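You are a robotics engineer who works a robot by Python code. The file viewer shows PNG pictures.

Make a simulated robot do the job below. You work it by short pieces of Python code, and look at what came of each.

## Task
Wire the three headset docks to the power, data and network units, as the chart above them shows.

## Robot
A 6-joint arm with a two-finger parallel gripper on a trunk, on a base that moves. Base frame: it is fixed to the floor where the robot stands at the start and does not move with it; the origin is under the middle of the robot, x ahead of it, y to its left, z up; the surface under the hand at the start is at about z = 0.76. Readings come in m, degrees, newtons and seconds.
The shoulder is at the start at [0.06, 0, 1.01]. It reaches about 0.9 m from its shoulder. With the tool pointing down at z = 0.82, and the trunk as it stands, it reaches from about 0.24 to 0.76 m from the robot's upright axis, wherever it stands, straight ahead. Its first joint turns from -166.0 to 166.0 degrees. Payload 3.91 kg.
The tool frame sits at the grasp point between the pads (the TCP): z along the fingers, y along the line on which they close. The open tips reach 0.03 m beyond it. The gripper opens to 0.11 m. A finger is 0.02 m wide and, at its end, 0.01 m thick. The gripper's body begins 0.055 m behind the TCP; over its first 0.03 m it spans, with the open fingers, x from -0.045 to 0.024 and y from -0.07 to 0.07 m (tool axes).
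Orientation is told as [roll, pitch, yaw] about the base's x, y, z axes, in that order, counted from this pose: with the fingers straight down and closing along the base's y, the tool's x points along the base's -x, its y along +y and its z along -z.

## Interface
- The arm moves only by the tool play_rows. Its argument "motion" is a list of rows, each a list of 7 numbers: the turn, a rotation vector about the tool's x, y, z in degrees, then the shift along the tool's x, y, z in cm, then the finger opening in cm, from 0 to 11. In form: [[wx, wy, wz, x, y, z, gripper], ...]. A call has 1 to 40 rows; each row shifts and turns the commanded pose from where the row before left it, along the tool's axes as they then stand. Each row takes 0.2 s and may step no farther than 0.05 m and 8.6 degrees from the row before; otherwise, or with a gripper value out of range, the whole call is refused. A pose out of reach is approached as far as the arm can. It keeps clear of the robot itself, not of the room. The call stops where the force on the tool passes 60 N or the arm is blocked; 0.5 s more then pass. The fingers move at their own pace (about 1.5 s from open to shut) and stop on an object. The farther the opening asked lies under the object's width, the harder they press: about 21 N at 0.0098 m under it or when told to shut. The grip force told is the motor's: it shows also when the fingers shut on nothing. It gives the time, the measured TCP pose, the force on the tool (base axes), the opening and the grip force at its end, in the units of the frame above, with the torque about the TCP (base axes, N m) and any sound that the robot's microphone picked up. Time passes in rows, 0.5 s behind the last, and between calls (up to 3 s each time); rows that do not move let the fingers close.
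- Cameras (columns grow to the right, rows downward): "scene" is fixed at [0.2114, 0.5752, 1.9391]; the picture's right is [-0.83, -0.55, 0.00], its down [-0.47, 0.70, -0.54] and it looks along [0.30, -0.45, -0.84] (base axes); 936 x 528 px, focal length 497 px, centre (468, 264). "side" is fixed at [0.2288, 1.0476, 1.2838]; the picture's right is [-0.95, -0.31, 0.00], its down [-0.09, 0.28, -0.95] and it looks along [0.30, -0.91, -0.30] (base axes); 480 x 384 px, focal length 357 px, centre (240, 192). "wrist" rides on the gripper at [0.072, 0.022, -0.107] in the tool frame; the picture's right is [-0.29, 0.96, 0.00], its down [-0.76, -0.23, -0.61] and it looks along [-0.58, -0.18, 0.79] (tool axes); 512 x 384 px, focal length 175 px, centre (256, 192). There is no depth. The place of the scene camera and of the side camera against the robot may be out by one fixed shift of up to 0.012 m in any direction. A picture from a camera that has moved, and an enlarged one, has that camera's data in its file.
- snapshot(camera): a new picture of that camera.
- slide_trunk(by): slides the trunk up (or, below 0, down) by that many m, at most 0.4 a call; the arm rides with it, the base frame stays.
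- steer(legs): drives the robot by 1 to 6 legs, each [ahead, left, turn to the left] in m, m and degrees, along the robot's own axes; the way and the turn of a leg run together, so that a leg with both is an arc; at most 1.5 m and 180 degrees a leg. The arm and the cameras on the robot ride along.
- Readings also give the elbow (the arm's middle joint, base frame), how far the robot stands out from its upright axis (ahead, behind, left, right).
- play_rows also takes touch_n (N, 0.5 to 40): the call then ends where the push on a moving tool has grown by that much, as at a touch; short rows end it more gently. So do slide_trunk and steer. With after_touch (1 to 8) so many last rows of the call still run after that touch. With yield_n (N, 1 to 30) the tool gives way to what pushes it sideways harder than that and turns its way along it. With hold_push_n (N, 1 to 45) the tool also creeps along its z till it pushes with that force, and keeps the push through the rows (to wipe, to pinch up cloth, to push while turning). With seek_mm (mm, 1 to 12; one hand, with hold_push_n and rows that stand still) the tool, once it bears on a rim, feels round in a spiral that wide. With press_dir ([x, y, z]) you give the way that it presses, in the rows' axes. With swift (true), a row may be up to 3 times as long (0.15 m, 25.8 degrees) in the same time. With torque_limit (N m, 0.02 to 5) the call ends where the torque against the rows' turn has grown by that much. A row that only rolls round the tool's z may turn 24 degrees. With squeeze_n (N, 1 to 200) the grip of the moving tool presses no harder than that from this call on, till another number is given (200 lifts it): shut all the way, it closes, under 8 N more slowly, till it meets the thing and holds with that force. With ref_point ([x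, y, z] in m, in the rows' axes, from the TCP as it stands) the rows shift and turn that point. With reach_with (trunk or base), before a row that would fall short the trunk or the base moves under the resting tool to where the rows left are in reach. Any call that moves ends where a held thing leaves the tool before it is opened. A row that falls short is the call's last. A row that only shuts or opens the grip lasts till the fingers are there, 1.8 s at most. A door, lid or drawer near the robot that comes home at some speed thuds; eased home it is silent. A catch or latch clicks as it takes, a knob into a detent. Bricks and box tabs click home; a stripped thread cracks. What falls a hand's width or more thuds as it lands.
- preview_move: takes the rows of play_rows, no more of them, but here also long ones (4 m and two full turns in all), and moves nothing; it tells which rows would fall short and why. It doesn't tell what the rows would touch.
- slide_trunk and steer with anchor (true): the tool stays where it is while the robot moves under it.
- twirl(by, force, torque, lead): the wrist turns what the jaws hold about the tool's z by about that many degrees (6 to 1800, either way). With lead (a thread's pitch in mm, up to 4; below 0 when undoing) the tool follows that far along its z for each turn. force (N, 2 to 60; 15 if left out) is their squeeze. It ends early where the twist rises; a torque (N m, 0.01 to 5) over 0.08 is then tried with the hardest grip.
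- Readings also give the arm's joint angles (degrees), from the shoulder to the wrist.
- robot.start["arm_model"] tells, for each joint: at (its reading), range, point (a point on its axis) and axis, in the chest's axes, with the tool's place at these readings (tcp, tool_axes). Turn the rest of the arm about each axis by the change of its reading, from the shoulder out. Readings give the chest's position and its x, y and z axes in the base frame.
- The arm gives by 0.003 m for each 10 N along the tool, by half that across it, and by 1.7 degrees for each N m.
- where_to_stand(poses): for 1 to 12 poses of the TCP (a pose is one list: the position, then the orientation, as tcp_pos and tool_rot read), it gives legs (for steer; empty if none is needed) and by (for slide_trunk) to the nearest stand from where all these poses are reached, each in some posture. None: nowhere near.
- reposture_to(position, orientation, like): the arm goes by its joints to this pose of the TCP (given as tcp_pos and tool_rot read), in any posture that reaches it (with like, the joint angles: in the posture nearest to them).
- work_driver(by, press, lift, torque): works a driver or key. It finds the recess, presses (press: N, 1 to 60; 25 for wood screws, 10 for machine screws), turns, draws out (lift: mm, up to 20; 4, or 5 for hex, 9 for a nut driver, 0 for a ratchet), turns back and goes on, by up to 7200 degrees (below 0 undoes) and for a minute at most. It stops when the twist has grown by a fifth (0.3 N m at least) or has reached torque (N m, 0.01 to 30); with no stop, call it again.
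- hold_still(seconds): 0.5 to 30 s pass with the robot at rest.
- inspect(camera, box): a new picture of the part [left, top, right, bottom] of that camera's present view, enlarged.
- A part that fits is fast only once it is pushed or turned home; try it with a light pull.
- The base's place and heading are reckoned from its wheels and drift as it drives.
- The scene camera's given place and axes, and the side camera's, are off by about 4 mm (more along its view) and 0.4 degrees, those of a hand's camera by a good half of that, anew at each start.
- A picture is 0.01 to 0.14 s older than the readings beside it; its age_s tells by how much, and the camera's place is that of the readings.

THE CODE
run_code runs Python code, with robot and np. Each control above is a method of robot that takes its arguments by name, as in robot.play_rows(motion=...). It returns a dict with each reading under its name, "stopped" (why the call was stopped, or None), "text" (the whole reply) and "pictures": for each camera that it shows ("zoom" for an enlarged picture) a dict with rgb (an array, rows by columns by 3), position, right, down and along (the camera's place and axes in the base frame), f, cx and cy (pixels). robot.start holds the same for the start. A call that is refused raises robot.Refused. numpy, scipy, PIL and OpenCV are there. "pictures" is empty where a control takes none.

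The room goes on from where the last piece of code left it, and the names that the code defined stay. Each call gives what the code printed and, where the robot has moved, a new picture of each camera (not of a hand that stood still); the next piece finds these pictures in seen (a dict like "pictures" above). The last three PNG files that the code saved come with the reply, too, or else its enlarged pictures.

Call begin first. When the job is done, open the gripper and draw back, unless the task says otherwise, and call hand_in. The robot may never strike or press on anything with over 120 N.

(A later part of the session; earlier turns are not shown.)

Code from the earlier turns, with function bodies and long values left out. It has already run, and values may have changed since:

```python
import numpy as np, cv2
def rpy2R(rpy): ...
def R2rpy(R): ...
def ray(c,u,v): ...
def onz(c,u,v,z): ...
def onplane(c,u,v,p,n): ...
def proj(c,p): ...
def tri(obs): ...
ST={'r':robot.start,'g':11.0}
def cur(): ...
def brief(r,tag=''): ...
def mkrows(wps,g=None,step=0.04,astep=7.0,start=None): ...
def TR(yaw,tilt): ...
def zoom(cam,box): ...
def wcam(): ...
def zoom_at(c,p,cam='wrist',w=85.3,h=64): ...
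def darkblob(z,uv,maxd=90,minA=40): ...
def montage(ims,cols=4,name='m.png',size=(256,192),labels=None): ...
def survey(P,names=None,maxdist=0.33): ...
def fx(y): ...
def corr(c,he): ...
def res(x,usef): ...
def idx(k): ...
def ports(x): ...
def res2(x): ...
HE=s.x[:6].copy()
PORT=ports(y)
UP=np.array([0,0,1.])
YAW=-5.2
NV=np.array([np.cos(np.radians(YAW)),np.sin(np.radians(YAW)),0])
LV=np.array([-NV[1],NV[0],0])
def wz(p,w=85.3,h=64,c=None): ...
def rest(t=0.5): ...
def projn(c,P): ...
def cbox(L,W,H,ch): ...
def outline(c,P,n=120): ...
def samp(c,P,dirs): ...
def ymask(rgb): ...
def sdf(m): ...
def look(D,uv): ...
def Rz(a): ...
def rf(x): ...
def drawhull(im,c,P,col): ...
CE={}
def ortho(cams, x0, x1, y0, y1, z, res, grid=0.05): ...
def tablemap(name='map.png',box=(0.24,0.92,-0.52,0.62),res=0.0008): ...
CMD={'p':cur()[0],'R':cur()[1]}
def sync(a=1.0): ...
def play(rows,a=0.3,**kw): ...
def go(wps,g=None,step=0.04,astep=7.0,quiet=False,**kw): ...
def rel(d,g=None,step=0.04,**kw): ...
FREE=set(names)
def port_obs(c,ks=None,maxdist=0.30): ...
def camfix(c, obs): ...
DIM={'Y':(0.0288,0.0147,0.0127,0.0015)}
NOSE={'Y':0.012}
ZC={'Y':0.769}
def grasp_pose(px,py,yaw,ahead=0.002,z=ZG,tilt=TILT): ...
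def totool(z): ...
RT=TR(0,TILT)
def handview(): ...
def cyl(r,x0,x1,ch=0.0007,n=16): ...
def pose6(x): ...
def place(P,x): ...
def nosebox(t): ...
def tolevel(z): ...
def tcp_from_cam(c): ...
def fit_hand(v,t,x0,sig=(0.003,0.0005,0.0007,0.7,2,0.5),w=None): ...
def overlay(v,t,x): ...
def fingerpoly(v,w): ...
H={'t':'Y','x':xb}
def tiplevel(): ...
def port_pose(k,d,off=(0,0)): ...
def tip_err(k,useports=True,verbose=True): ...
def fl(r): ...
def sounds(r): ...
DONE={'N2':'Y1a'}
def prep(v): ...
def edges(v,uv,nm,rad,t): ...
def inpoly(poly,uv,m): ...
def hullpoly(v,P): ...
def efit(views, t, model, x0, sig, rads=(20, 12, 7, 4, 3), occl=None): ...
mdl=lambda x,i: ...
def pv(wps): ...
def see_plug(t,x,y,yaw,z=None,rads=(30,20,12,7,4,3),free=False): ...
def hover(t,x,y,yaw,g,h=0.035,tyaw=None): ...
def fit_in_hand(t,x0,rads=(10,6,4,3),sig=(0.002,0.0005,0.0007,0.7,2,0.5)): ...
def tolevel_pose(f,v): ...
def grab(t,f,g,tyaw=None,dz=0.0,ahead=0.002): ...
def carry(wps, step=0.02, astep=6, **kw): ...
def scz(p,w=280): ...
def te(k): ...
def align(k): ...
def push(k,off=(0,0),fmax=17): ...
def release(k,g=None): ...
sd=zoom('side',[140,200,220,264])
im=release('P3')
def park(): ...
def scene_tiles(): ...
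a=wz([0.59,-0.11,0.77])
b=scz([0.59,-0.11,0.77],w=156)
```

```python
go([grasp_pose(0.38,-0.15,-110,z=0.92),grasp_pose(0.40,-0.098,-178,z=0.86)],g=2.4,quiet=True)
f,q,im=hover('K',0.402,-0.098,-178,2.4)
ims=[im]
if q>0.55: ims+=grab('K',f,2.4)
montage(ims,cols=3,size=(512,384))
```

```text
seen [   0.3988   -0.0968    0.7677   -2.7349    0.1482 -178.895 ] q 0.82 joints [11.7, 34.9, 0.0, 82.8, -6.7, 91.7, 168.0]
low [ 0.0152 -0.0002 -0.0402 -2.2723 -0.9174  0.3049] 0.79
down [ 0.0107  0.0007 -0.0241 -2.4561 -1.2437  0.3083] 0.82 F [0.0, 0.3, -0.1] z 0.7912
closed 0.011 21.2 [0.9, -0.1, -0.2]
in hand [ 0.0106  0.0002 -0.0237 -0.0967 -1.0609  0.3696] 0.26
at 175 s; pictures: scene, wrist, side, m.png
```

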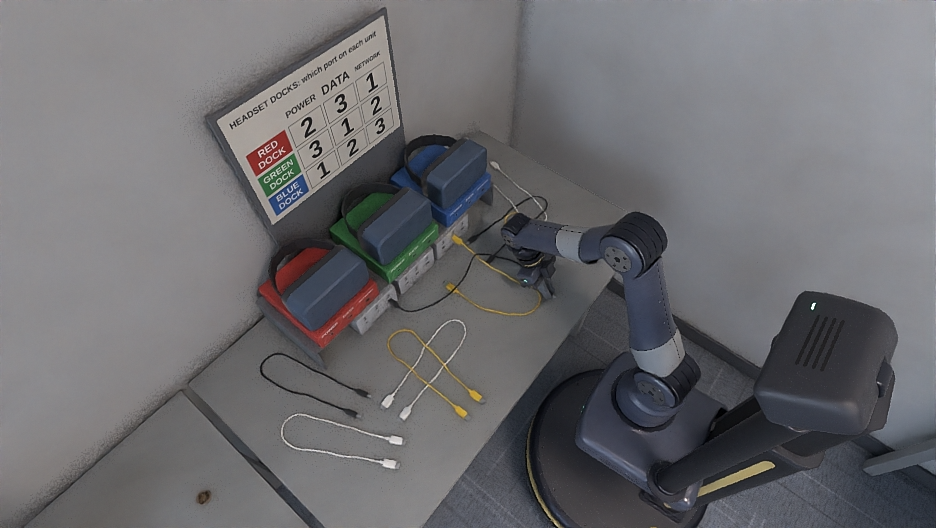

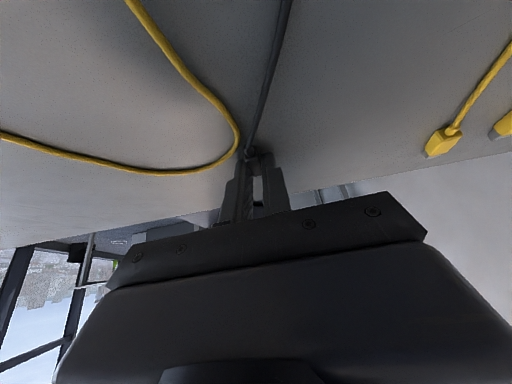

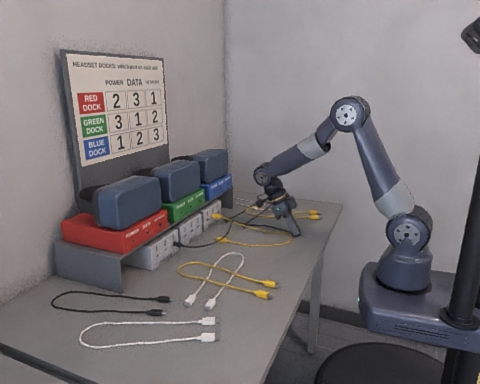

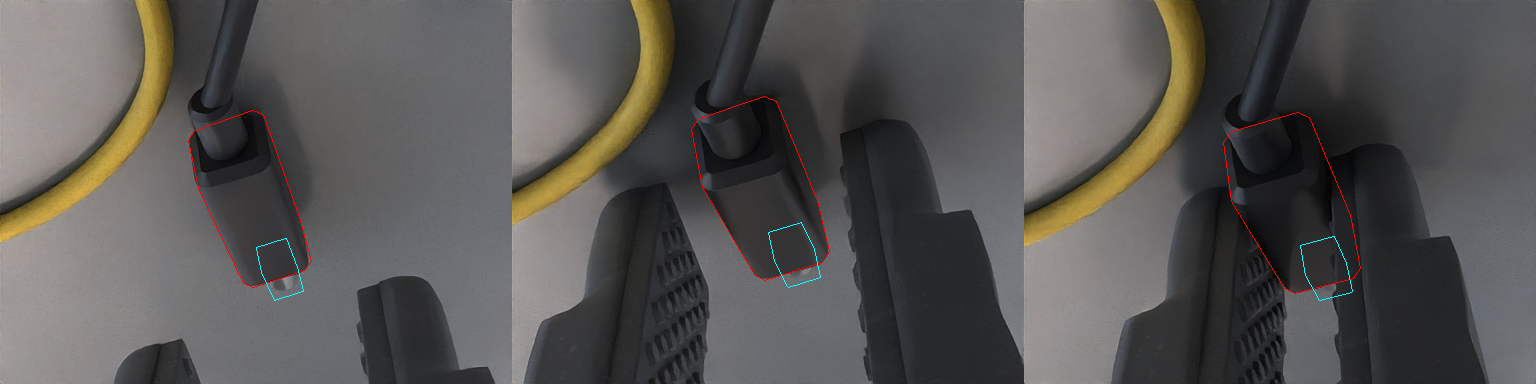

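```python
carry([(0.40,-0.09,0.86,-175),(0.37,-0.02,0.93,-150),(0.35,0.0,0.93,-115)],step=0.015)
a=scz([0.58,0.0,0.77],w=240); b=zoom('side',[160,170,330,300])
```

```text
t 179.6 p [0.354, 0.0105, 0.9543] rot [-0.4, -30.0, -115.0] F [0.9, -0.7, 0.0] w 0.011 gf 21.4 stop None
  joints [-16.9, 9.6, 0.0, 92.9, -21.9, 98.1, 132.8] []
at 180 s; pictures: scene, wrist, side, 717_zoom.png, 718_zoom.png
```

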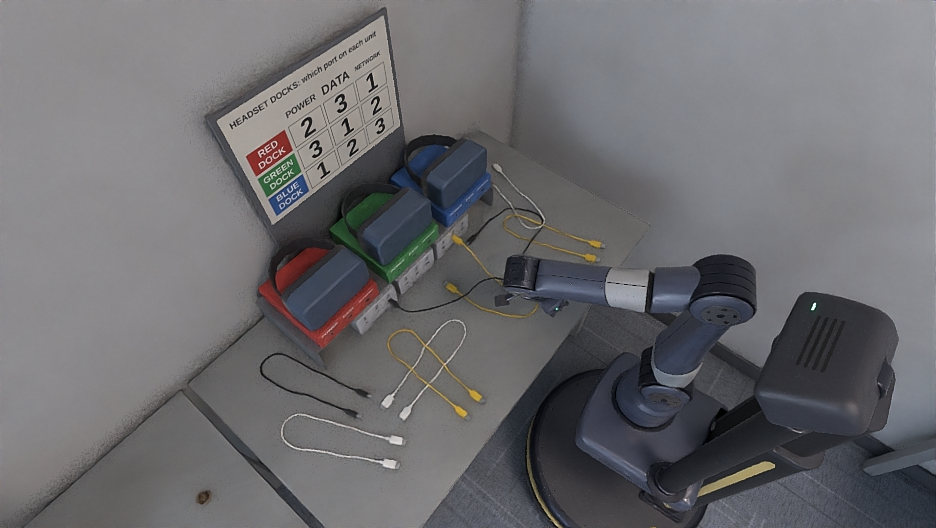

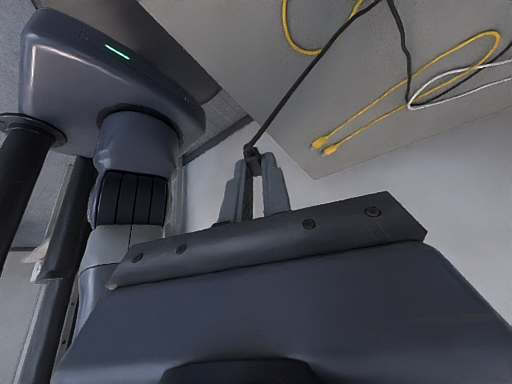

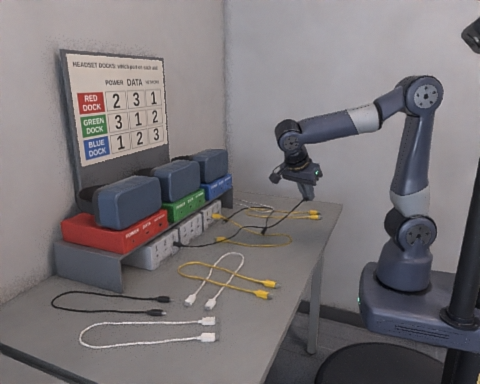

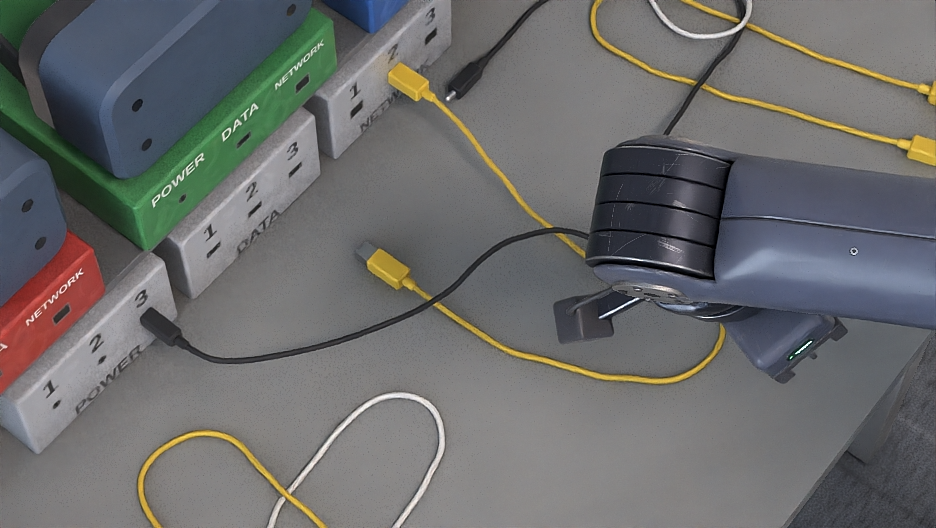

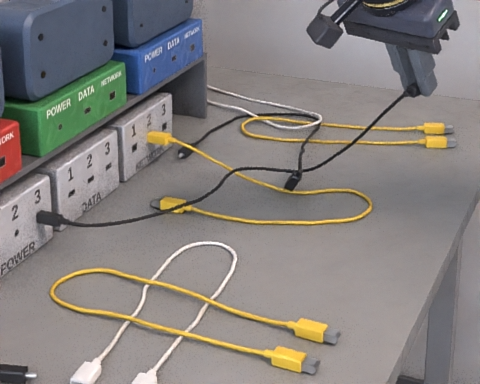

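```python
carry([(0.35,0.08,0.88,-125),(0.36,0.14,0.84,-135)],step=0.012)
a=scz([0.52,-0.05,0.77],w=260); b=zoom('side',[160,170,330,300])
```

```text
t 183.0 p [0.3679, 0.1488, 0.8618] rot [-0.1, -30.1, -134.9] F [0.6, -1.1, 0.5] w 0.011 gf 20.4 stop None
  joints [-30.1, 28.1, 0.0, 86.1, -7.3, 94.8, 166.3] []
at 183 s; pictures: scene, wrist, side, 723_zoom.png, 724_zoom.png
```

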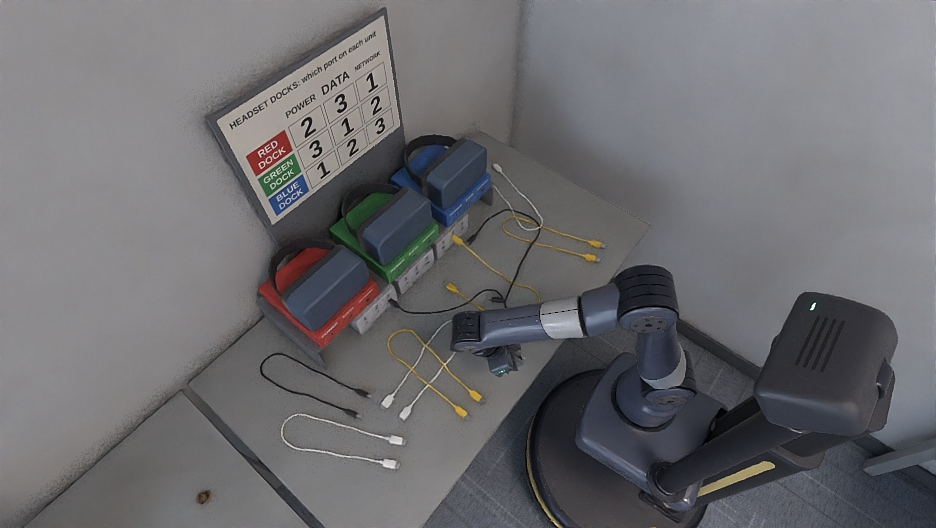

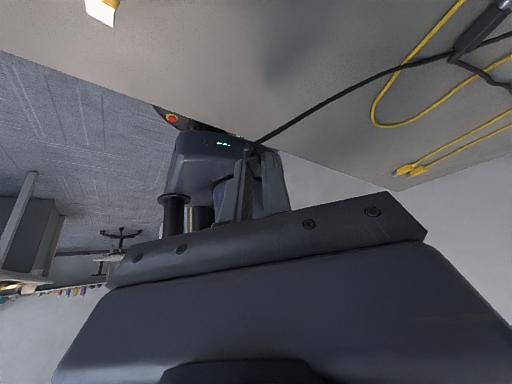

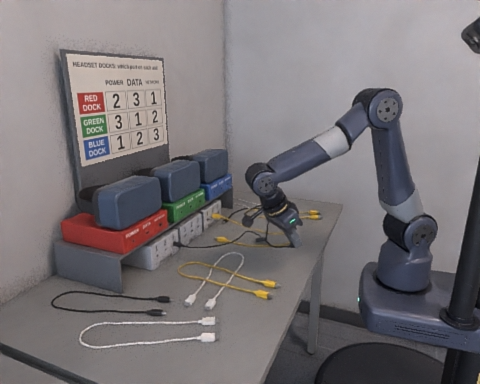

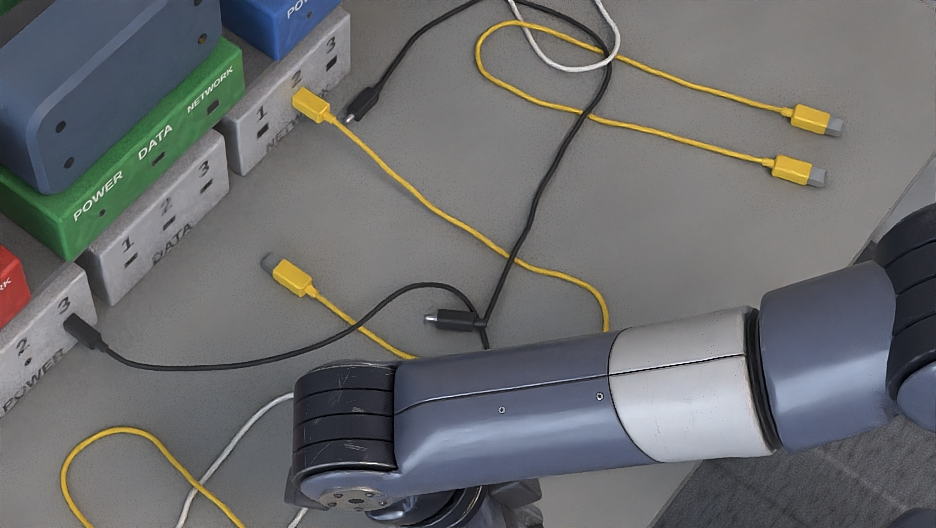

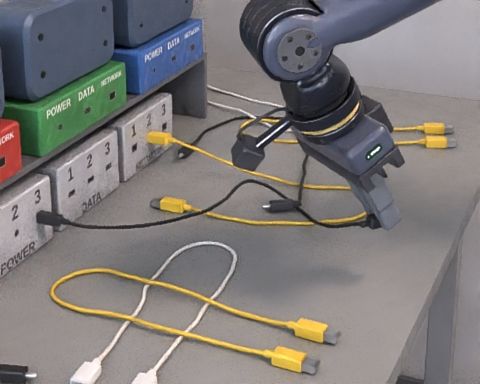

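```python
def putdown(x,y,yaw,g=None):
    zc=ZC[H['t']]
    carry([(x,y,zc+0.02,yaw)],step=0.012,quiet=True)
    p=CMD['p'].copy(); p[2]=0.7925
    r=go([(p,CMD['R'])],step=0.004,touch_n=3,quiet=True)
    play([[0,0,0,0,0,0,g or round(ST['r']['gripper_width']*100+1.2,1)]])
    rel([0,0,0.03],step=0.01,quiet=True); rel([0,0,0.06],quiet=True)
putdown(0.37,0.14,-118)
park(); T=tablemap()
```

```text
joints [-33.3, 32.0, 0.0, 90.6, -14.2, 84.3, 155.9] []
at 193 s; pictures: scene, wrist, side, map.png
```

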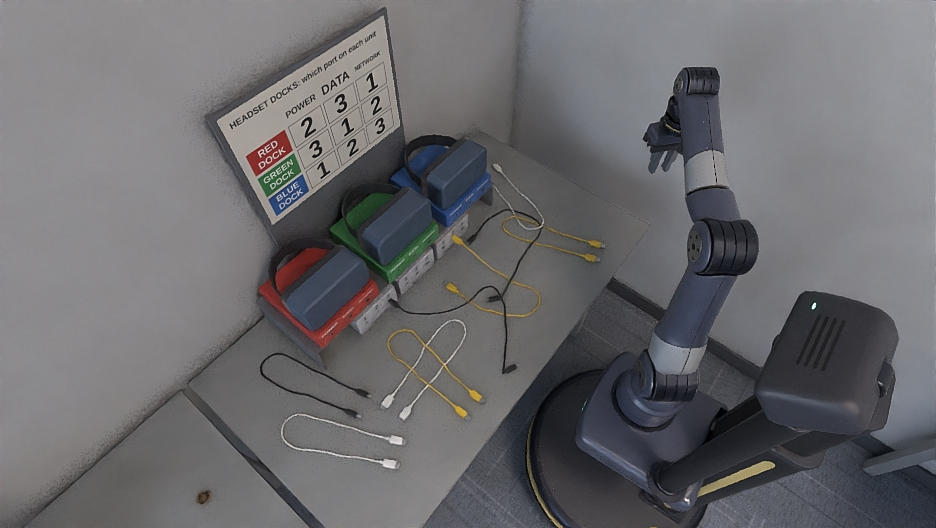

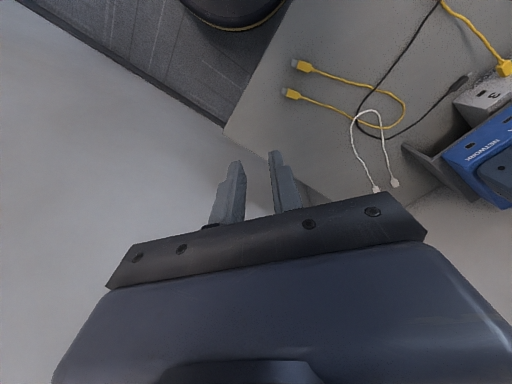

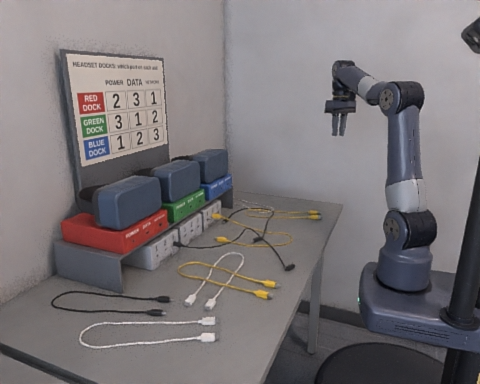

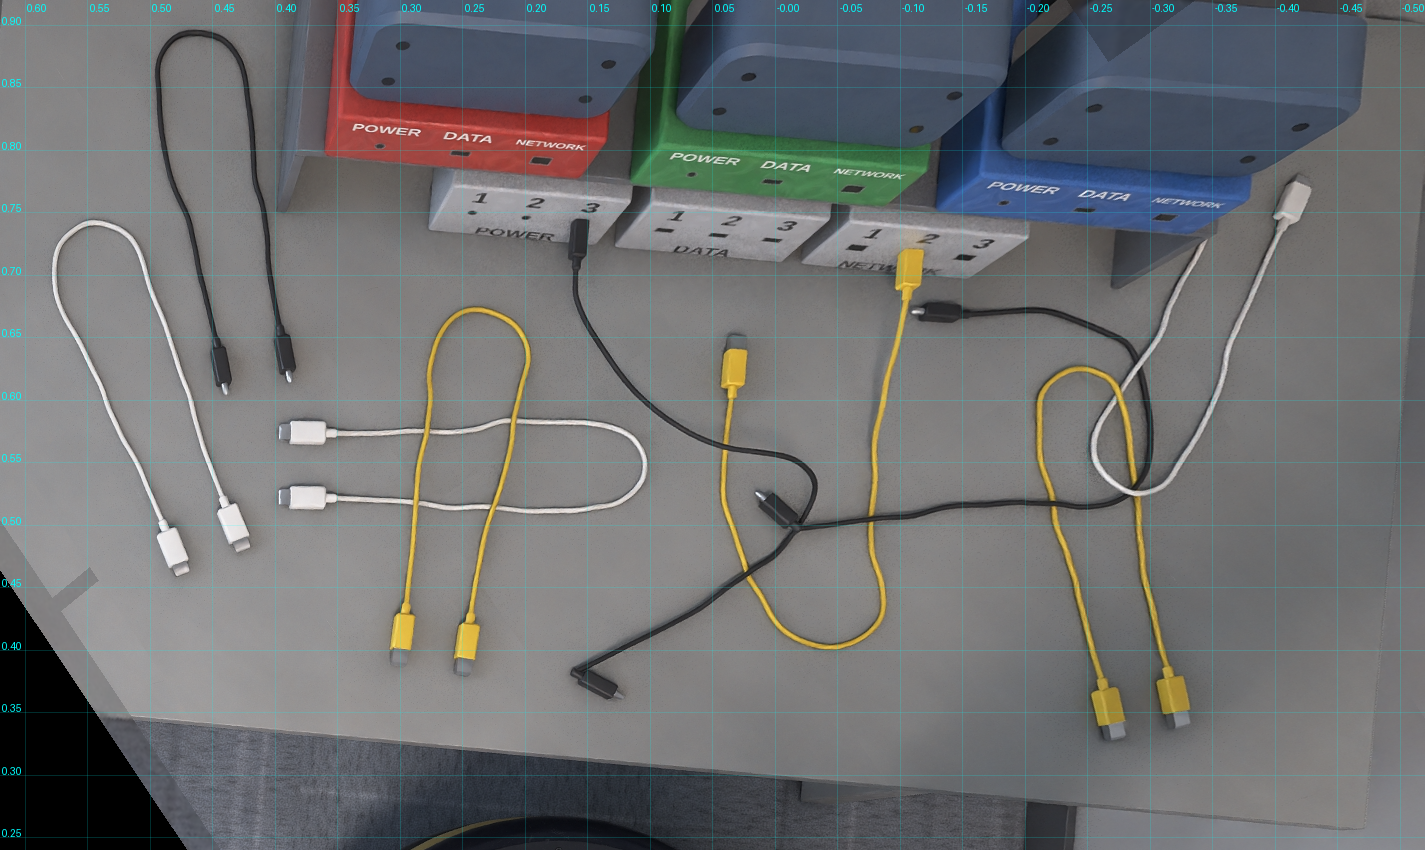

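```python
def wortho(box,res=0.0003,z=0.765,n=(2,3),name='o.png',w=128):
    c=corr(wcam(),HE); tiles=[c]
    for x in np.linspace(box[0],box[1],2*n[0]+1)[1::2]:
        for y in np.linspace(box[2],box[3],2*n[1]+1)[1::2]:
            if (np.array([x,y,z])-c['position'])@c['along']>0.02:
                t=corr(zoom_at(c,[x,y,z],w=w,h=w*0.75),HE); t['rgb']=t['rgb'][4:-4,4:-4]; t['cx']-=4; t['cy']-=4; tiles.append(t)
    im=ortho(tiles,*box,z,res); im.save(name); return im
go([([0.55,-0.30,1.0],TR(-10,0)),([0.62,-0.29,0.97],TR(-10,0))],g=11,quiet=True); rest()
wortho((0.44,0.70,-0.42,-0.14),n=(3,3))
```

```text
at 196 s; pictures: scene, wrist, side, o.png
```

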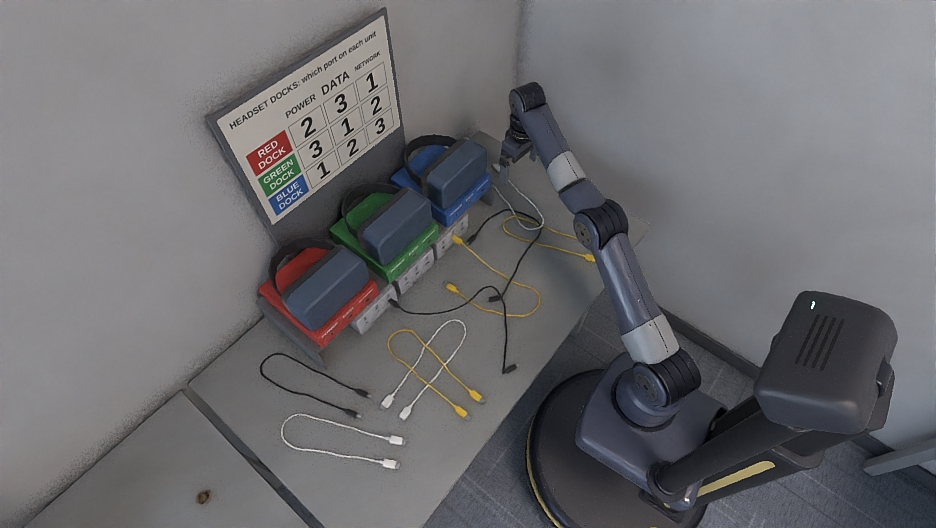

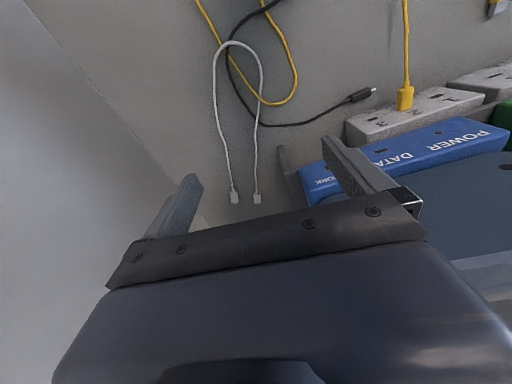

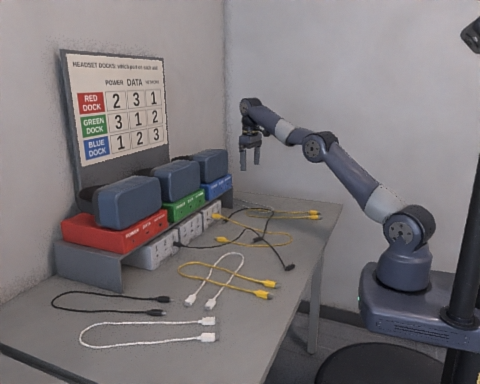

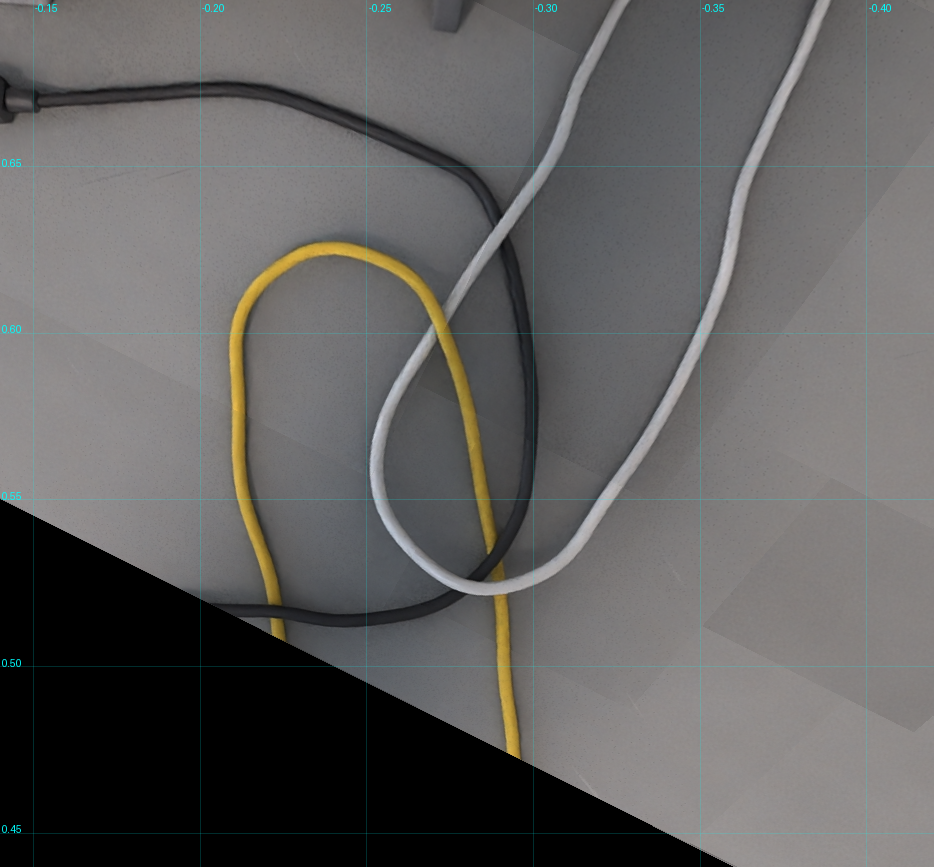

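```python
def pinch(x,y,yaw,g=1.7,tilt=0):
    R=TR(yaw,tilt); p=np.array([x,y,0.76])-0.03*R[:,2]
    go([(p+[0,0,0.05],R)],g=g,quiet=True); go([(p+[0,0,0.016],R)],step=0.015,quiet=True); rest()
    a=wz([x,y,0.765])
    go([(p+[0,0,-0.003],R)],step=0.002,touch_n=2.5,quiet=True); rel([0,0,0.0006],quiet=True); rest()
    b=handview()
    r=play([[0,0,0,0,0,0,0]],squeeze_n=12); r=rest(); brief(r)
    return [a['rgb'],b['rgb'],handview()['rgb']]
ims=pinch(0.562,-0.2535,0)
rel([0,0,0.02],step=0.01); 
montage(ims+[handview()['rgb']],cols=4,size=(384,288))
```

```text
t 202.2 p [0.5605, -0.2557, 0.7907] rot [0.0, 0.1, 0.1] F [0.5, 0.4, -1.0] w 0.0173 gf 0.0 stop stopped in row 10: the force on the tool changed by as much as was asked; the commanded pose now lies on the row's line, as far along as the tool got
 t 204.7 p [0.5609, -0.2548, 0.7906] rot [0.4, -0.2, 0.2] F [-0.7, 0.8, -0.1] w 0.0037 gf 13.0 stop None
 t 205.8 p [0.5621, -0.2553, 0.8106] rot [0.4, -0.2, 0.2] F [0.8, 0.1, 0.5] w 0.0037 gf 13.1 stop None
at 206 s; pictures: scene, wrist, side, m.png
```

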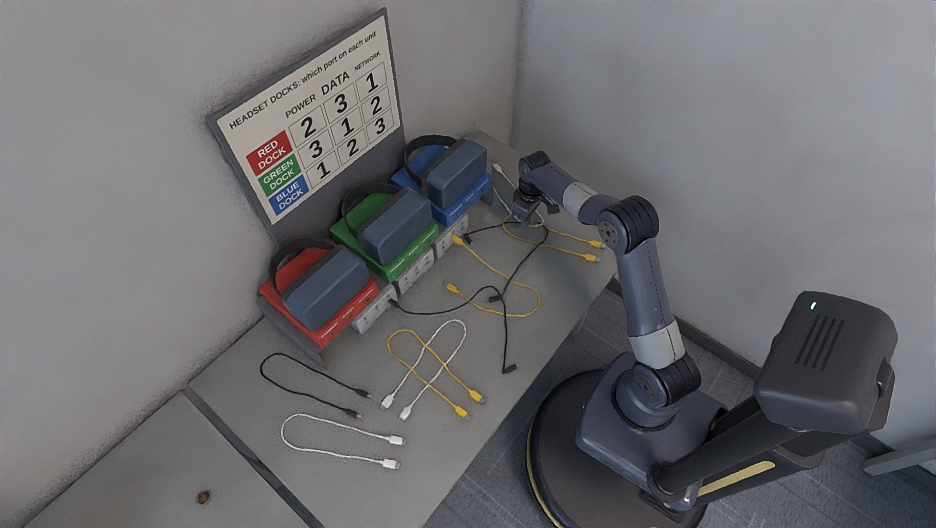

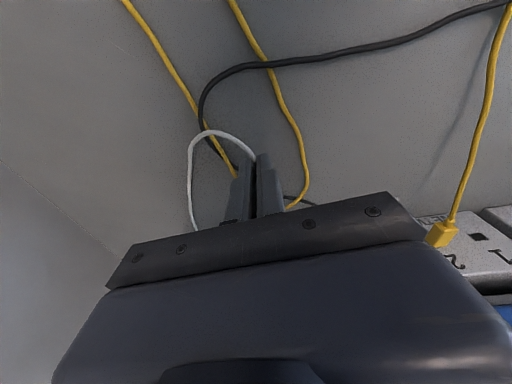

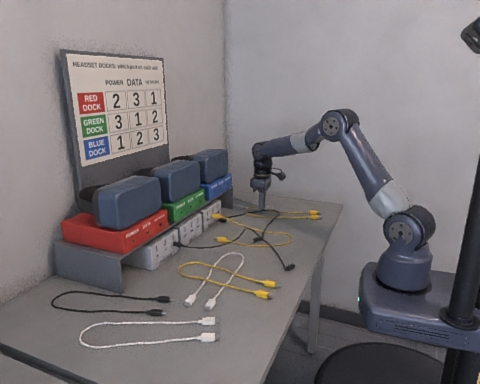

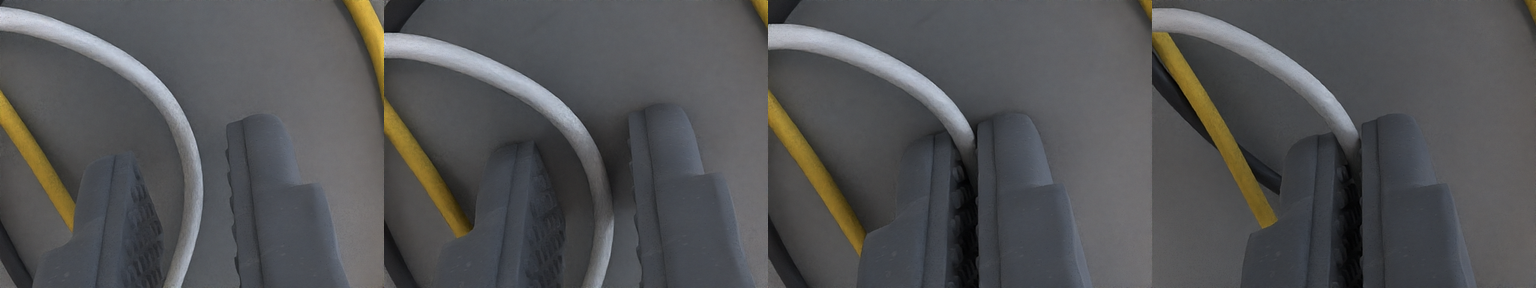

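```python
go([([0.42,-0.245,0.812],TR(0,0))],step=0.012); rest()
a=wz([0.61,-0.27,0.765],w=170,h=128); b=scz([0.58,-0.28,0.77],w=170)
montage([a['rgb'],b['rgb']],cols=2,size=(700,480))
```

```text
t 208.7 p [0.4198, -0.2446, 0.8105] rot [0.0, 0.1, 0.1] F [0.2, -0.7, -0.5] w 0.0037 gf 12.7 stop None
at 209 s; pictures: scene, wrist, side, m.png
```

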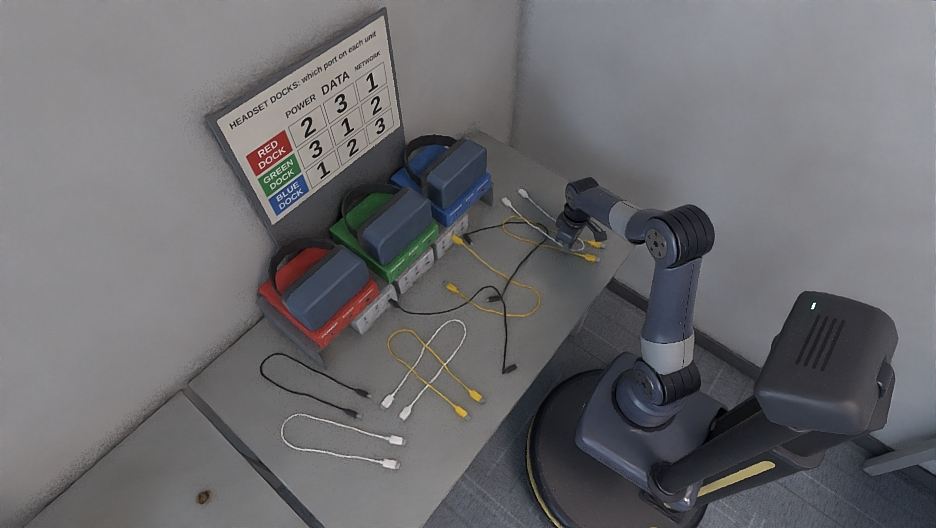

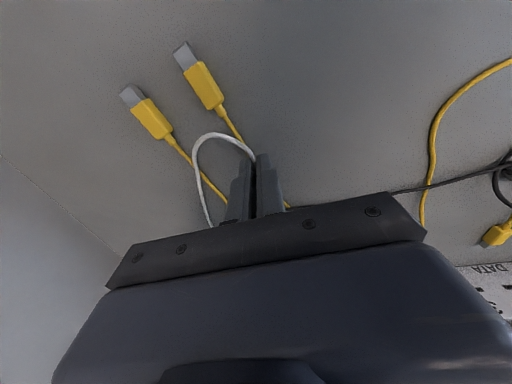

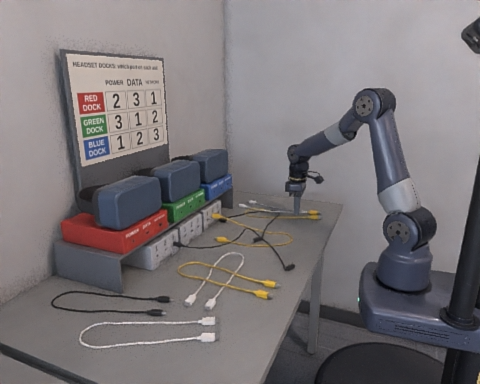

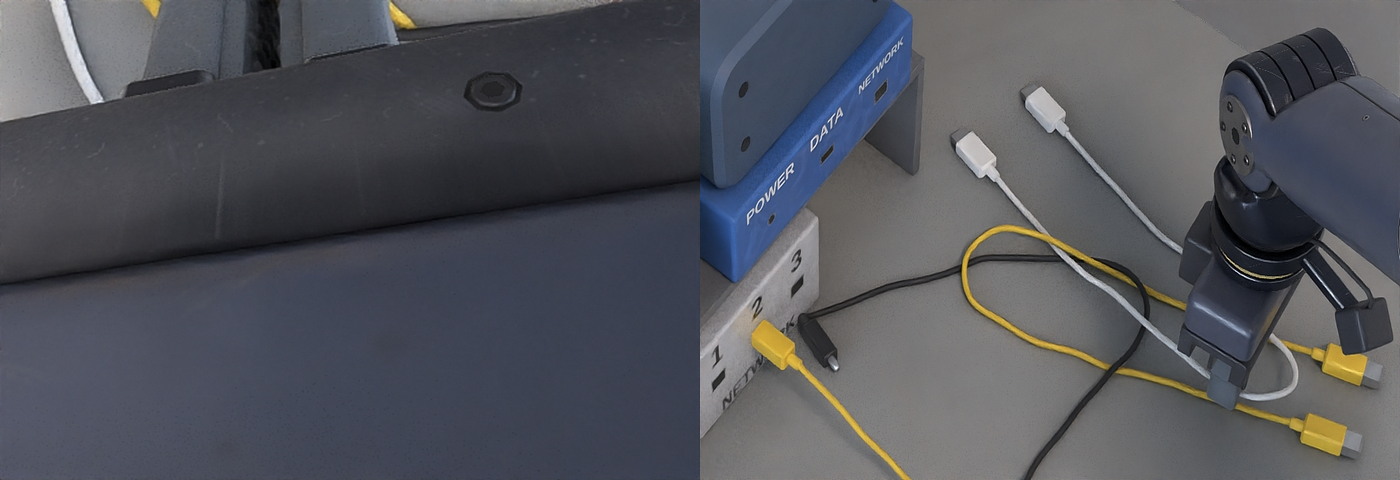

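```python
go([([0.31,-0.225,0.815],TR(0,0))],step=0.01); rest()
b=scz([0.52,-0.26,0.77],w=200)
```

```text
t 212.6 p [0.3094, -0.2253, 0.8145] rot [0.0, 0.1, 0.1] F [0.2, -1.5, -0.7] w 0.0037 gf 12.6 stop None
at 213 s; pictures: scene, wrist, side, 785_zoom.png
```

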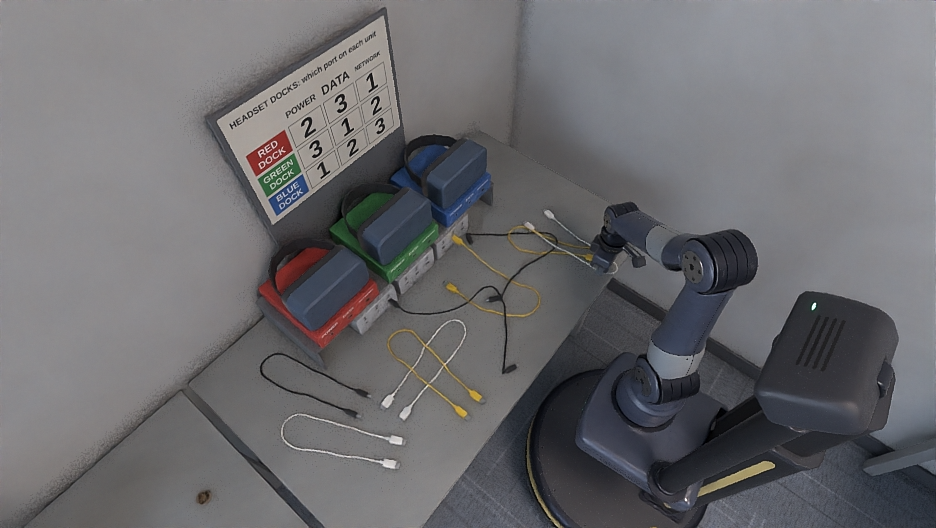

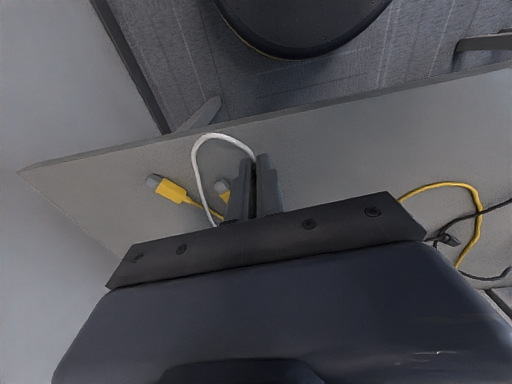

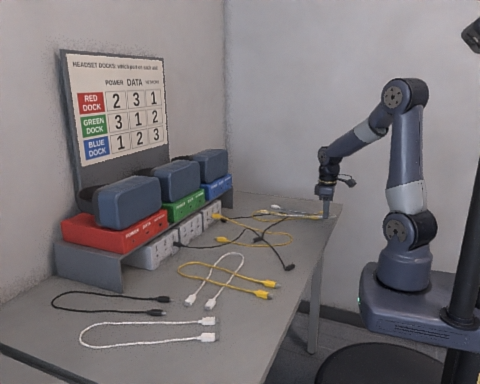

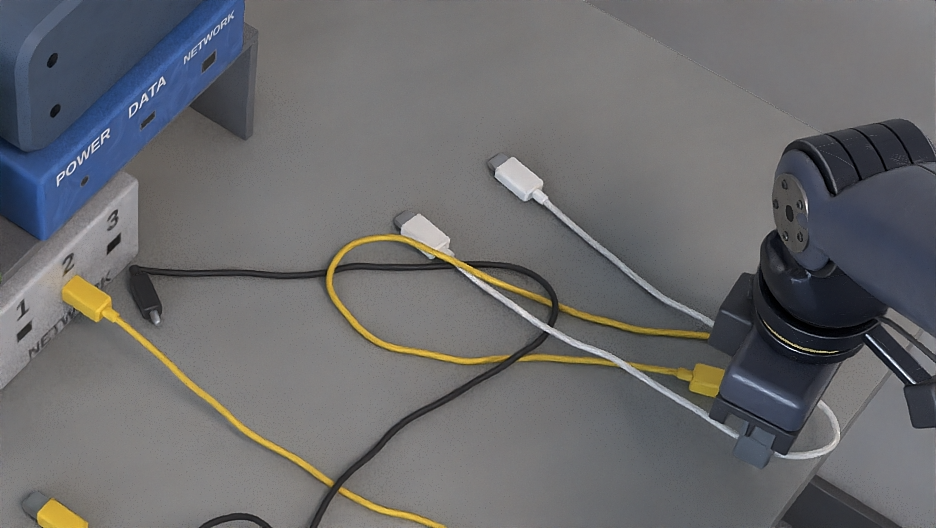

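```python
go([([0.34,-0.22,0.92],TR(0,0)),([0.42,-0.21,1.02],TR(0,0)),([0.47,-0.22,1.07],TR(0,0))],step=0.012); rest()
b=scz([0.52,-0.26,0.80],w=200); a=zoom('side',[220,130,340,240])
```

```text
t 218.9 p [0.4687, -0.2187, 1.068] rot [0.0, 0.1, 0.1] F [0.3, 0.5, -0.7] w 0.0037 gf 13.2 stop None
at 220 s; pictures: scene, wrist, side, 790_zoom.png, 791_zoom.png
```

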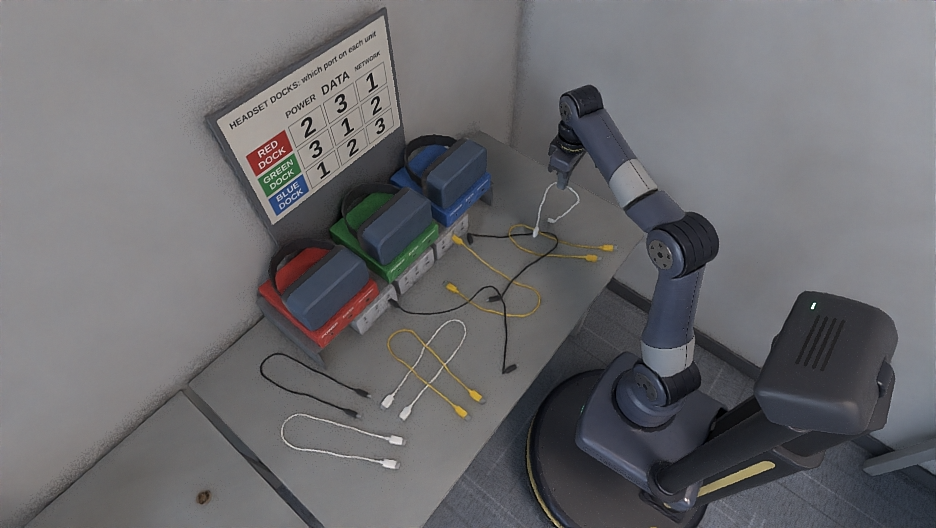

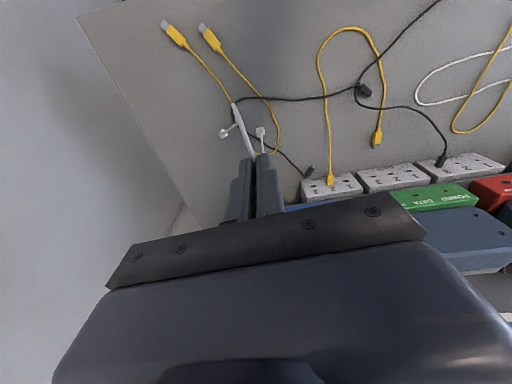

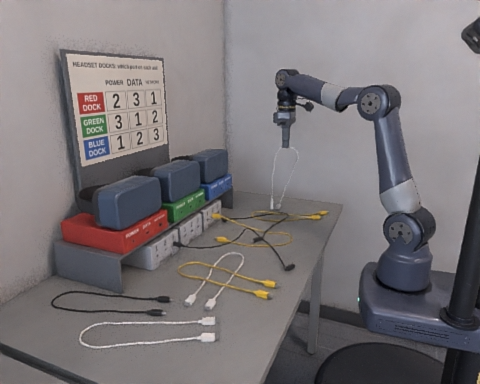

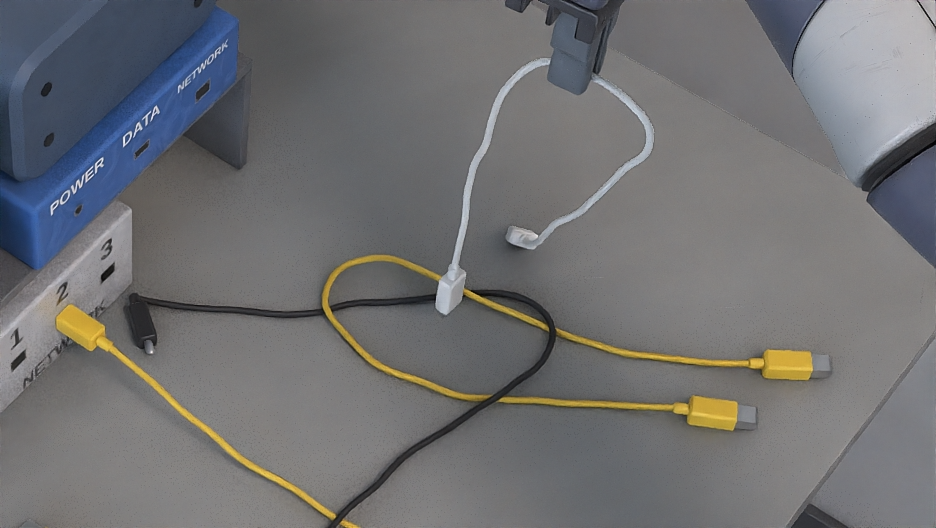

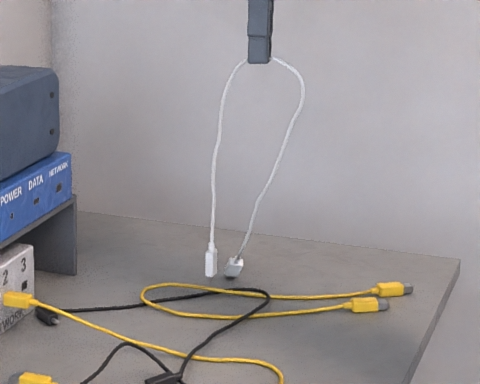

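```python
W=[([0.47,-0.23,1.12],TR(0,10)),([0.58,-0.37,1.12],TR(-10,35))]
print(pv(W)); go(W,step=0.012,astep=3); rest(2)
W=[([0.60,-0.38,1.06],TR(-10,35)),([0.56,-0.385,1.0],TR(-8,25)),([0.47,-0.39,0.92],TR(-5,12)),([0.39,-0.395,0.84],TR(-5,0)),([0.35,-0.40,0.797],TR(-5,0))]
print(pv(W)); go(W,step=0.012,astep=3); rest()
b=scz([0.5,-0.35,0.78],w=200)
```

```text
every row is in reach
 t 225.9 p [0.5798, -0.3677, 1.1226] rot [-0.4, -35.4, -10.1] F [0.4, -0.3, -0.5] w 0.0037 gf 12.8 stop None
every row is in reach
 t 236.6 p [0.3487, -0.3988, 0.7967] rot [0.3, -0.2, -5.0] F [0.9, -0.1, 0.3] w 0.0037 gf 12.4 stop None
at 237 s; pictures: scene, wrist, side, 800_zoom.png
```

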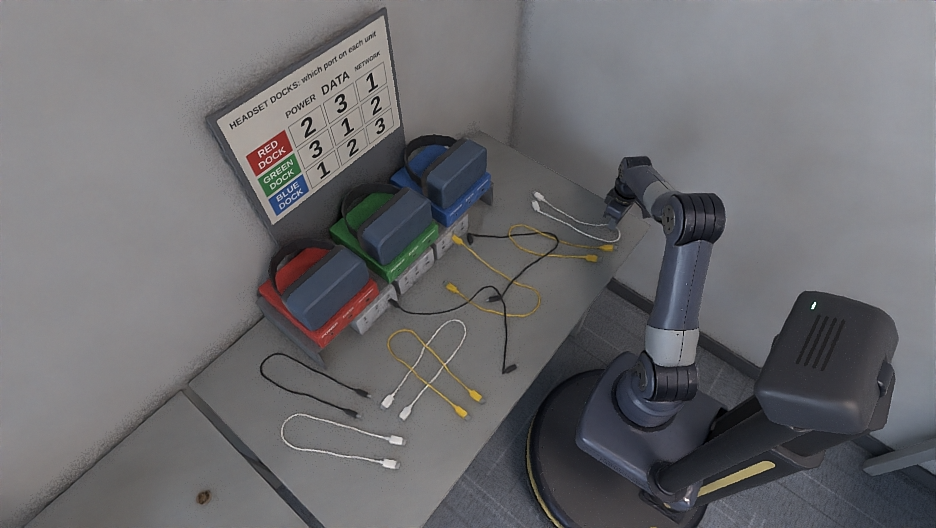

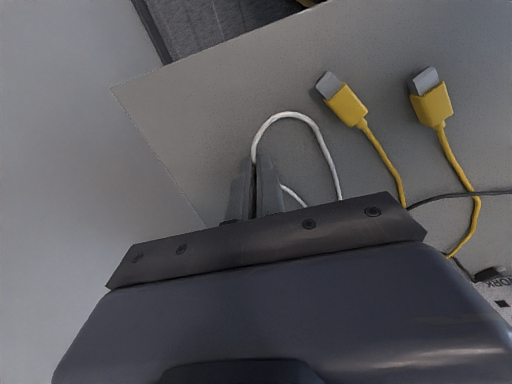

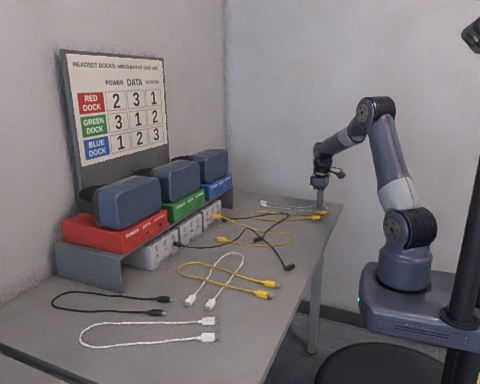

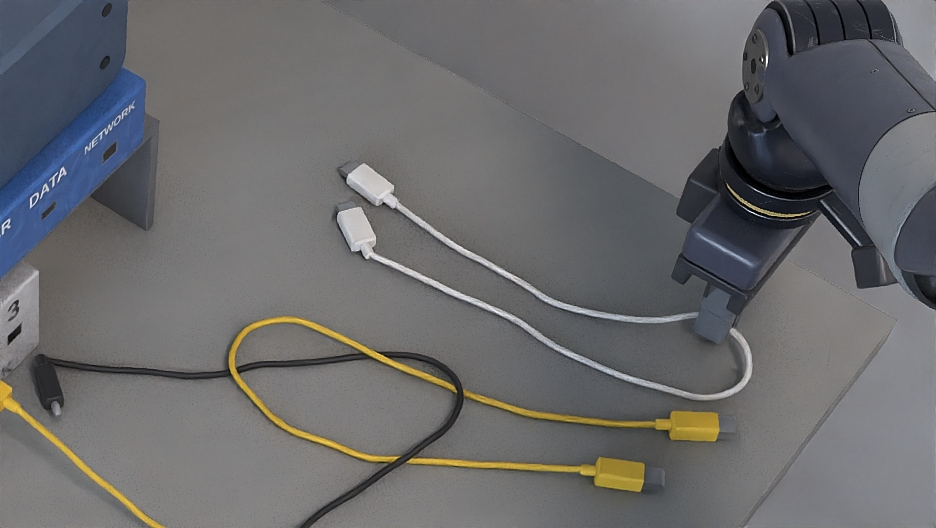

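```python
play([[0,0,0,0,0,0,1.8]],squeeze_n=200); rel([0,0,0.03],step=0.01,quiet=True); rel([0,0,0.08],quiet=True)
go([([0.58,-0.2,0.99],TR(0,0))],g=11,quiet=True); rest()
wortho((0.42,0.72,-0.44,0.04),n=(3,4),res=0.0004)
```

```text
at 243 s; pictures: scene, wrist, side, o.png
```

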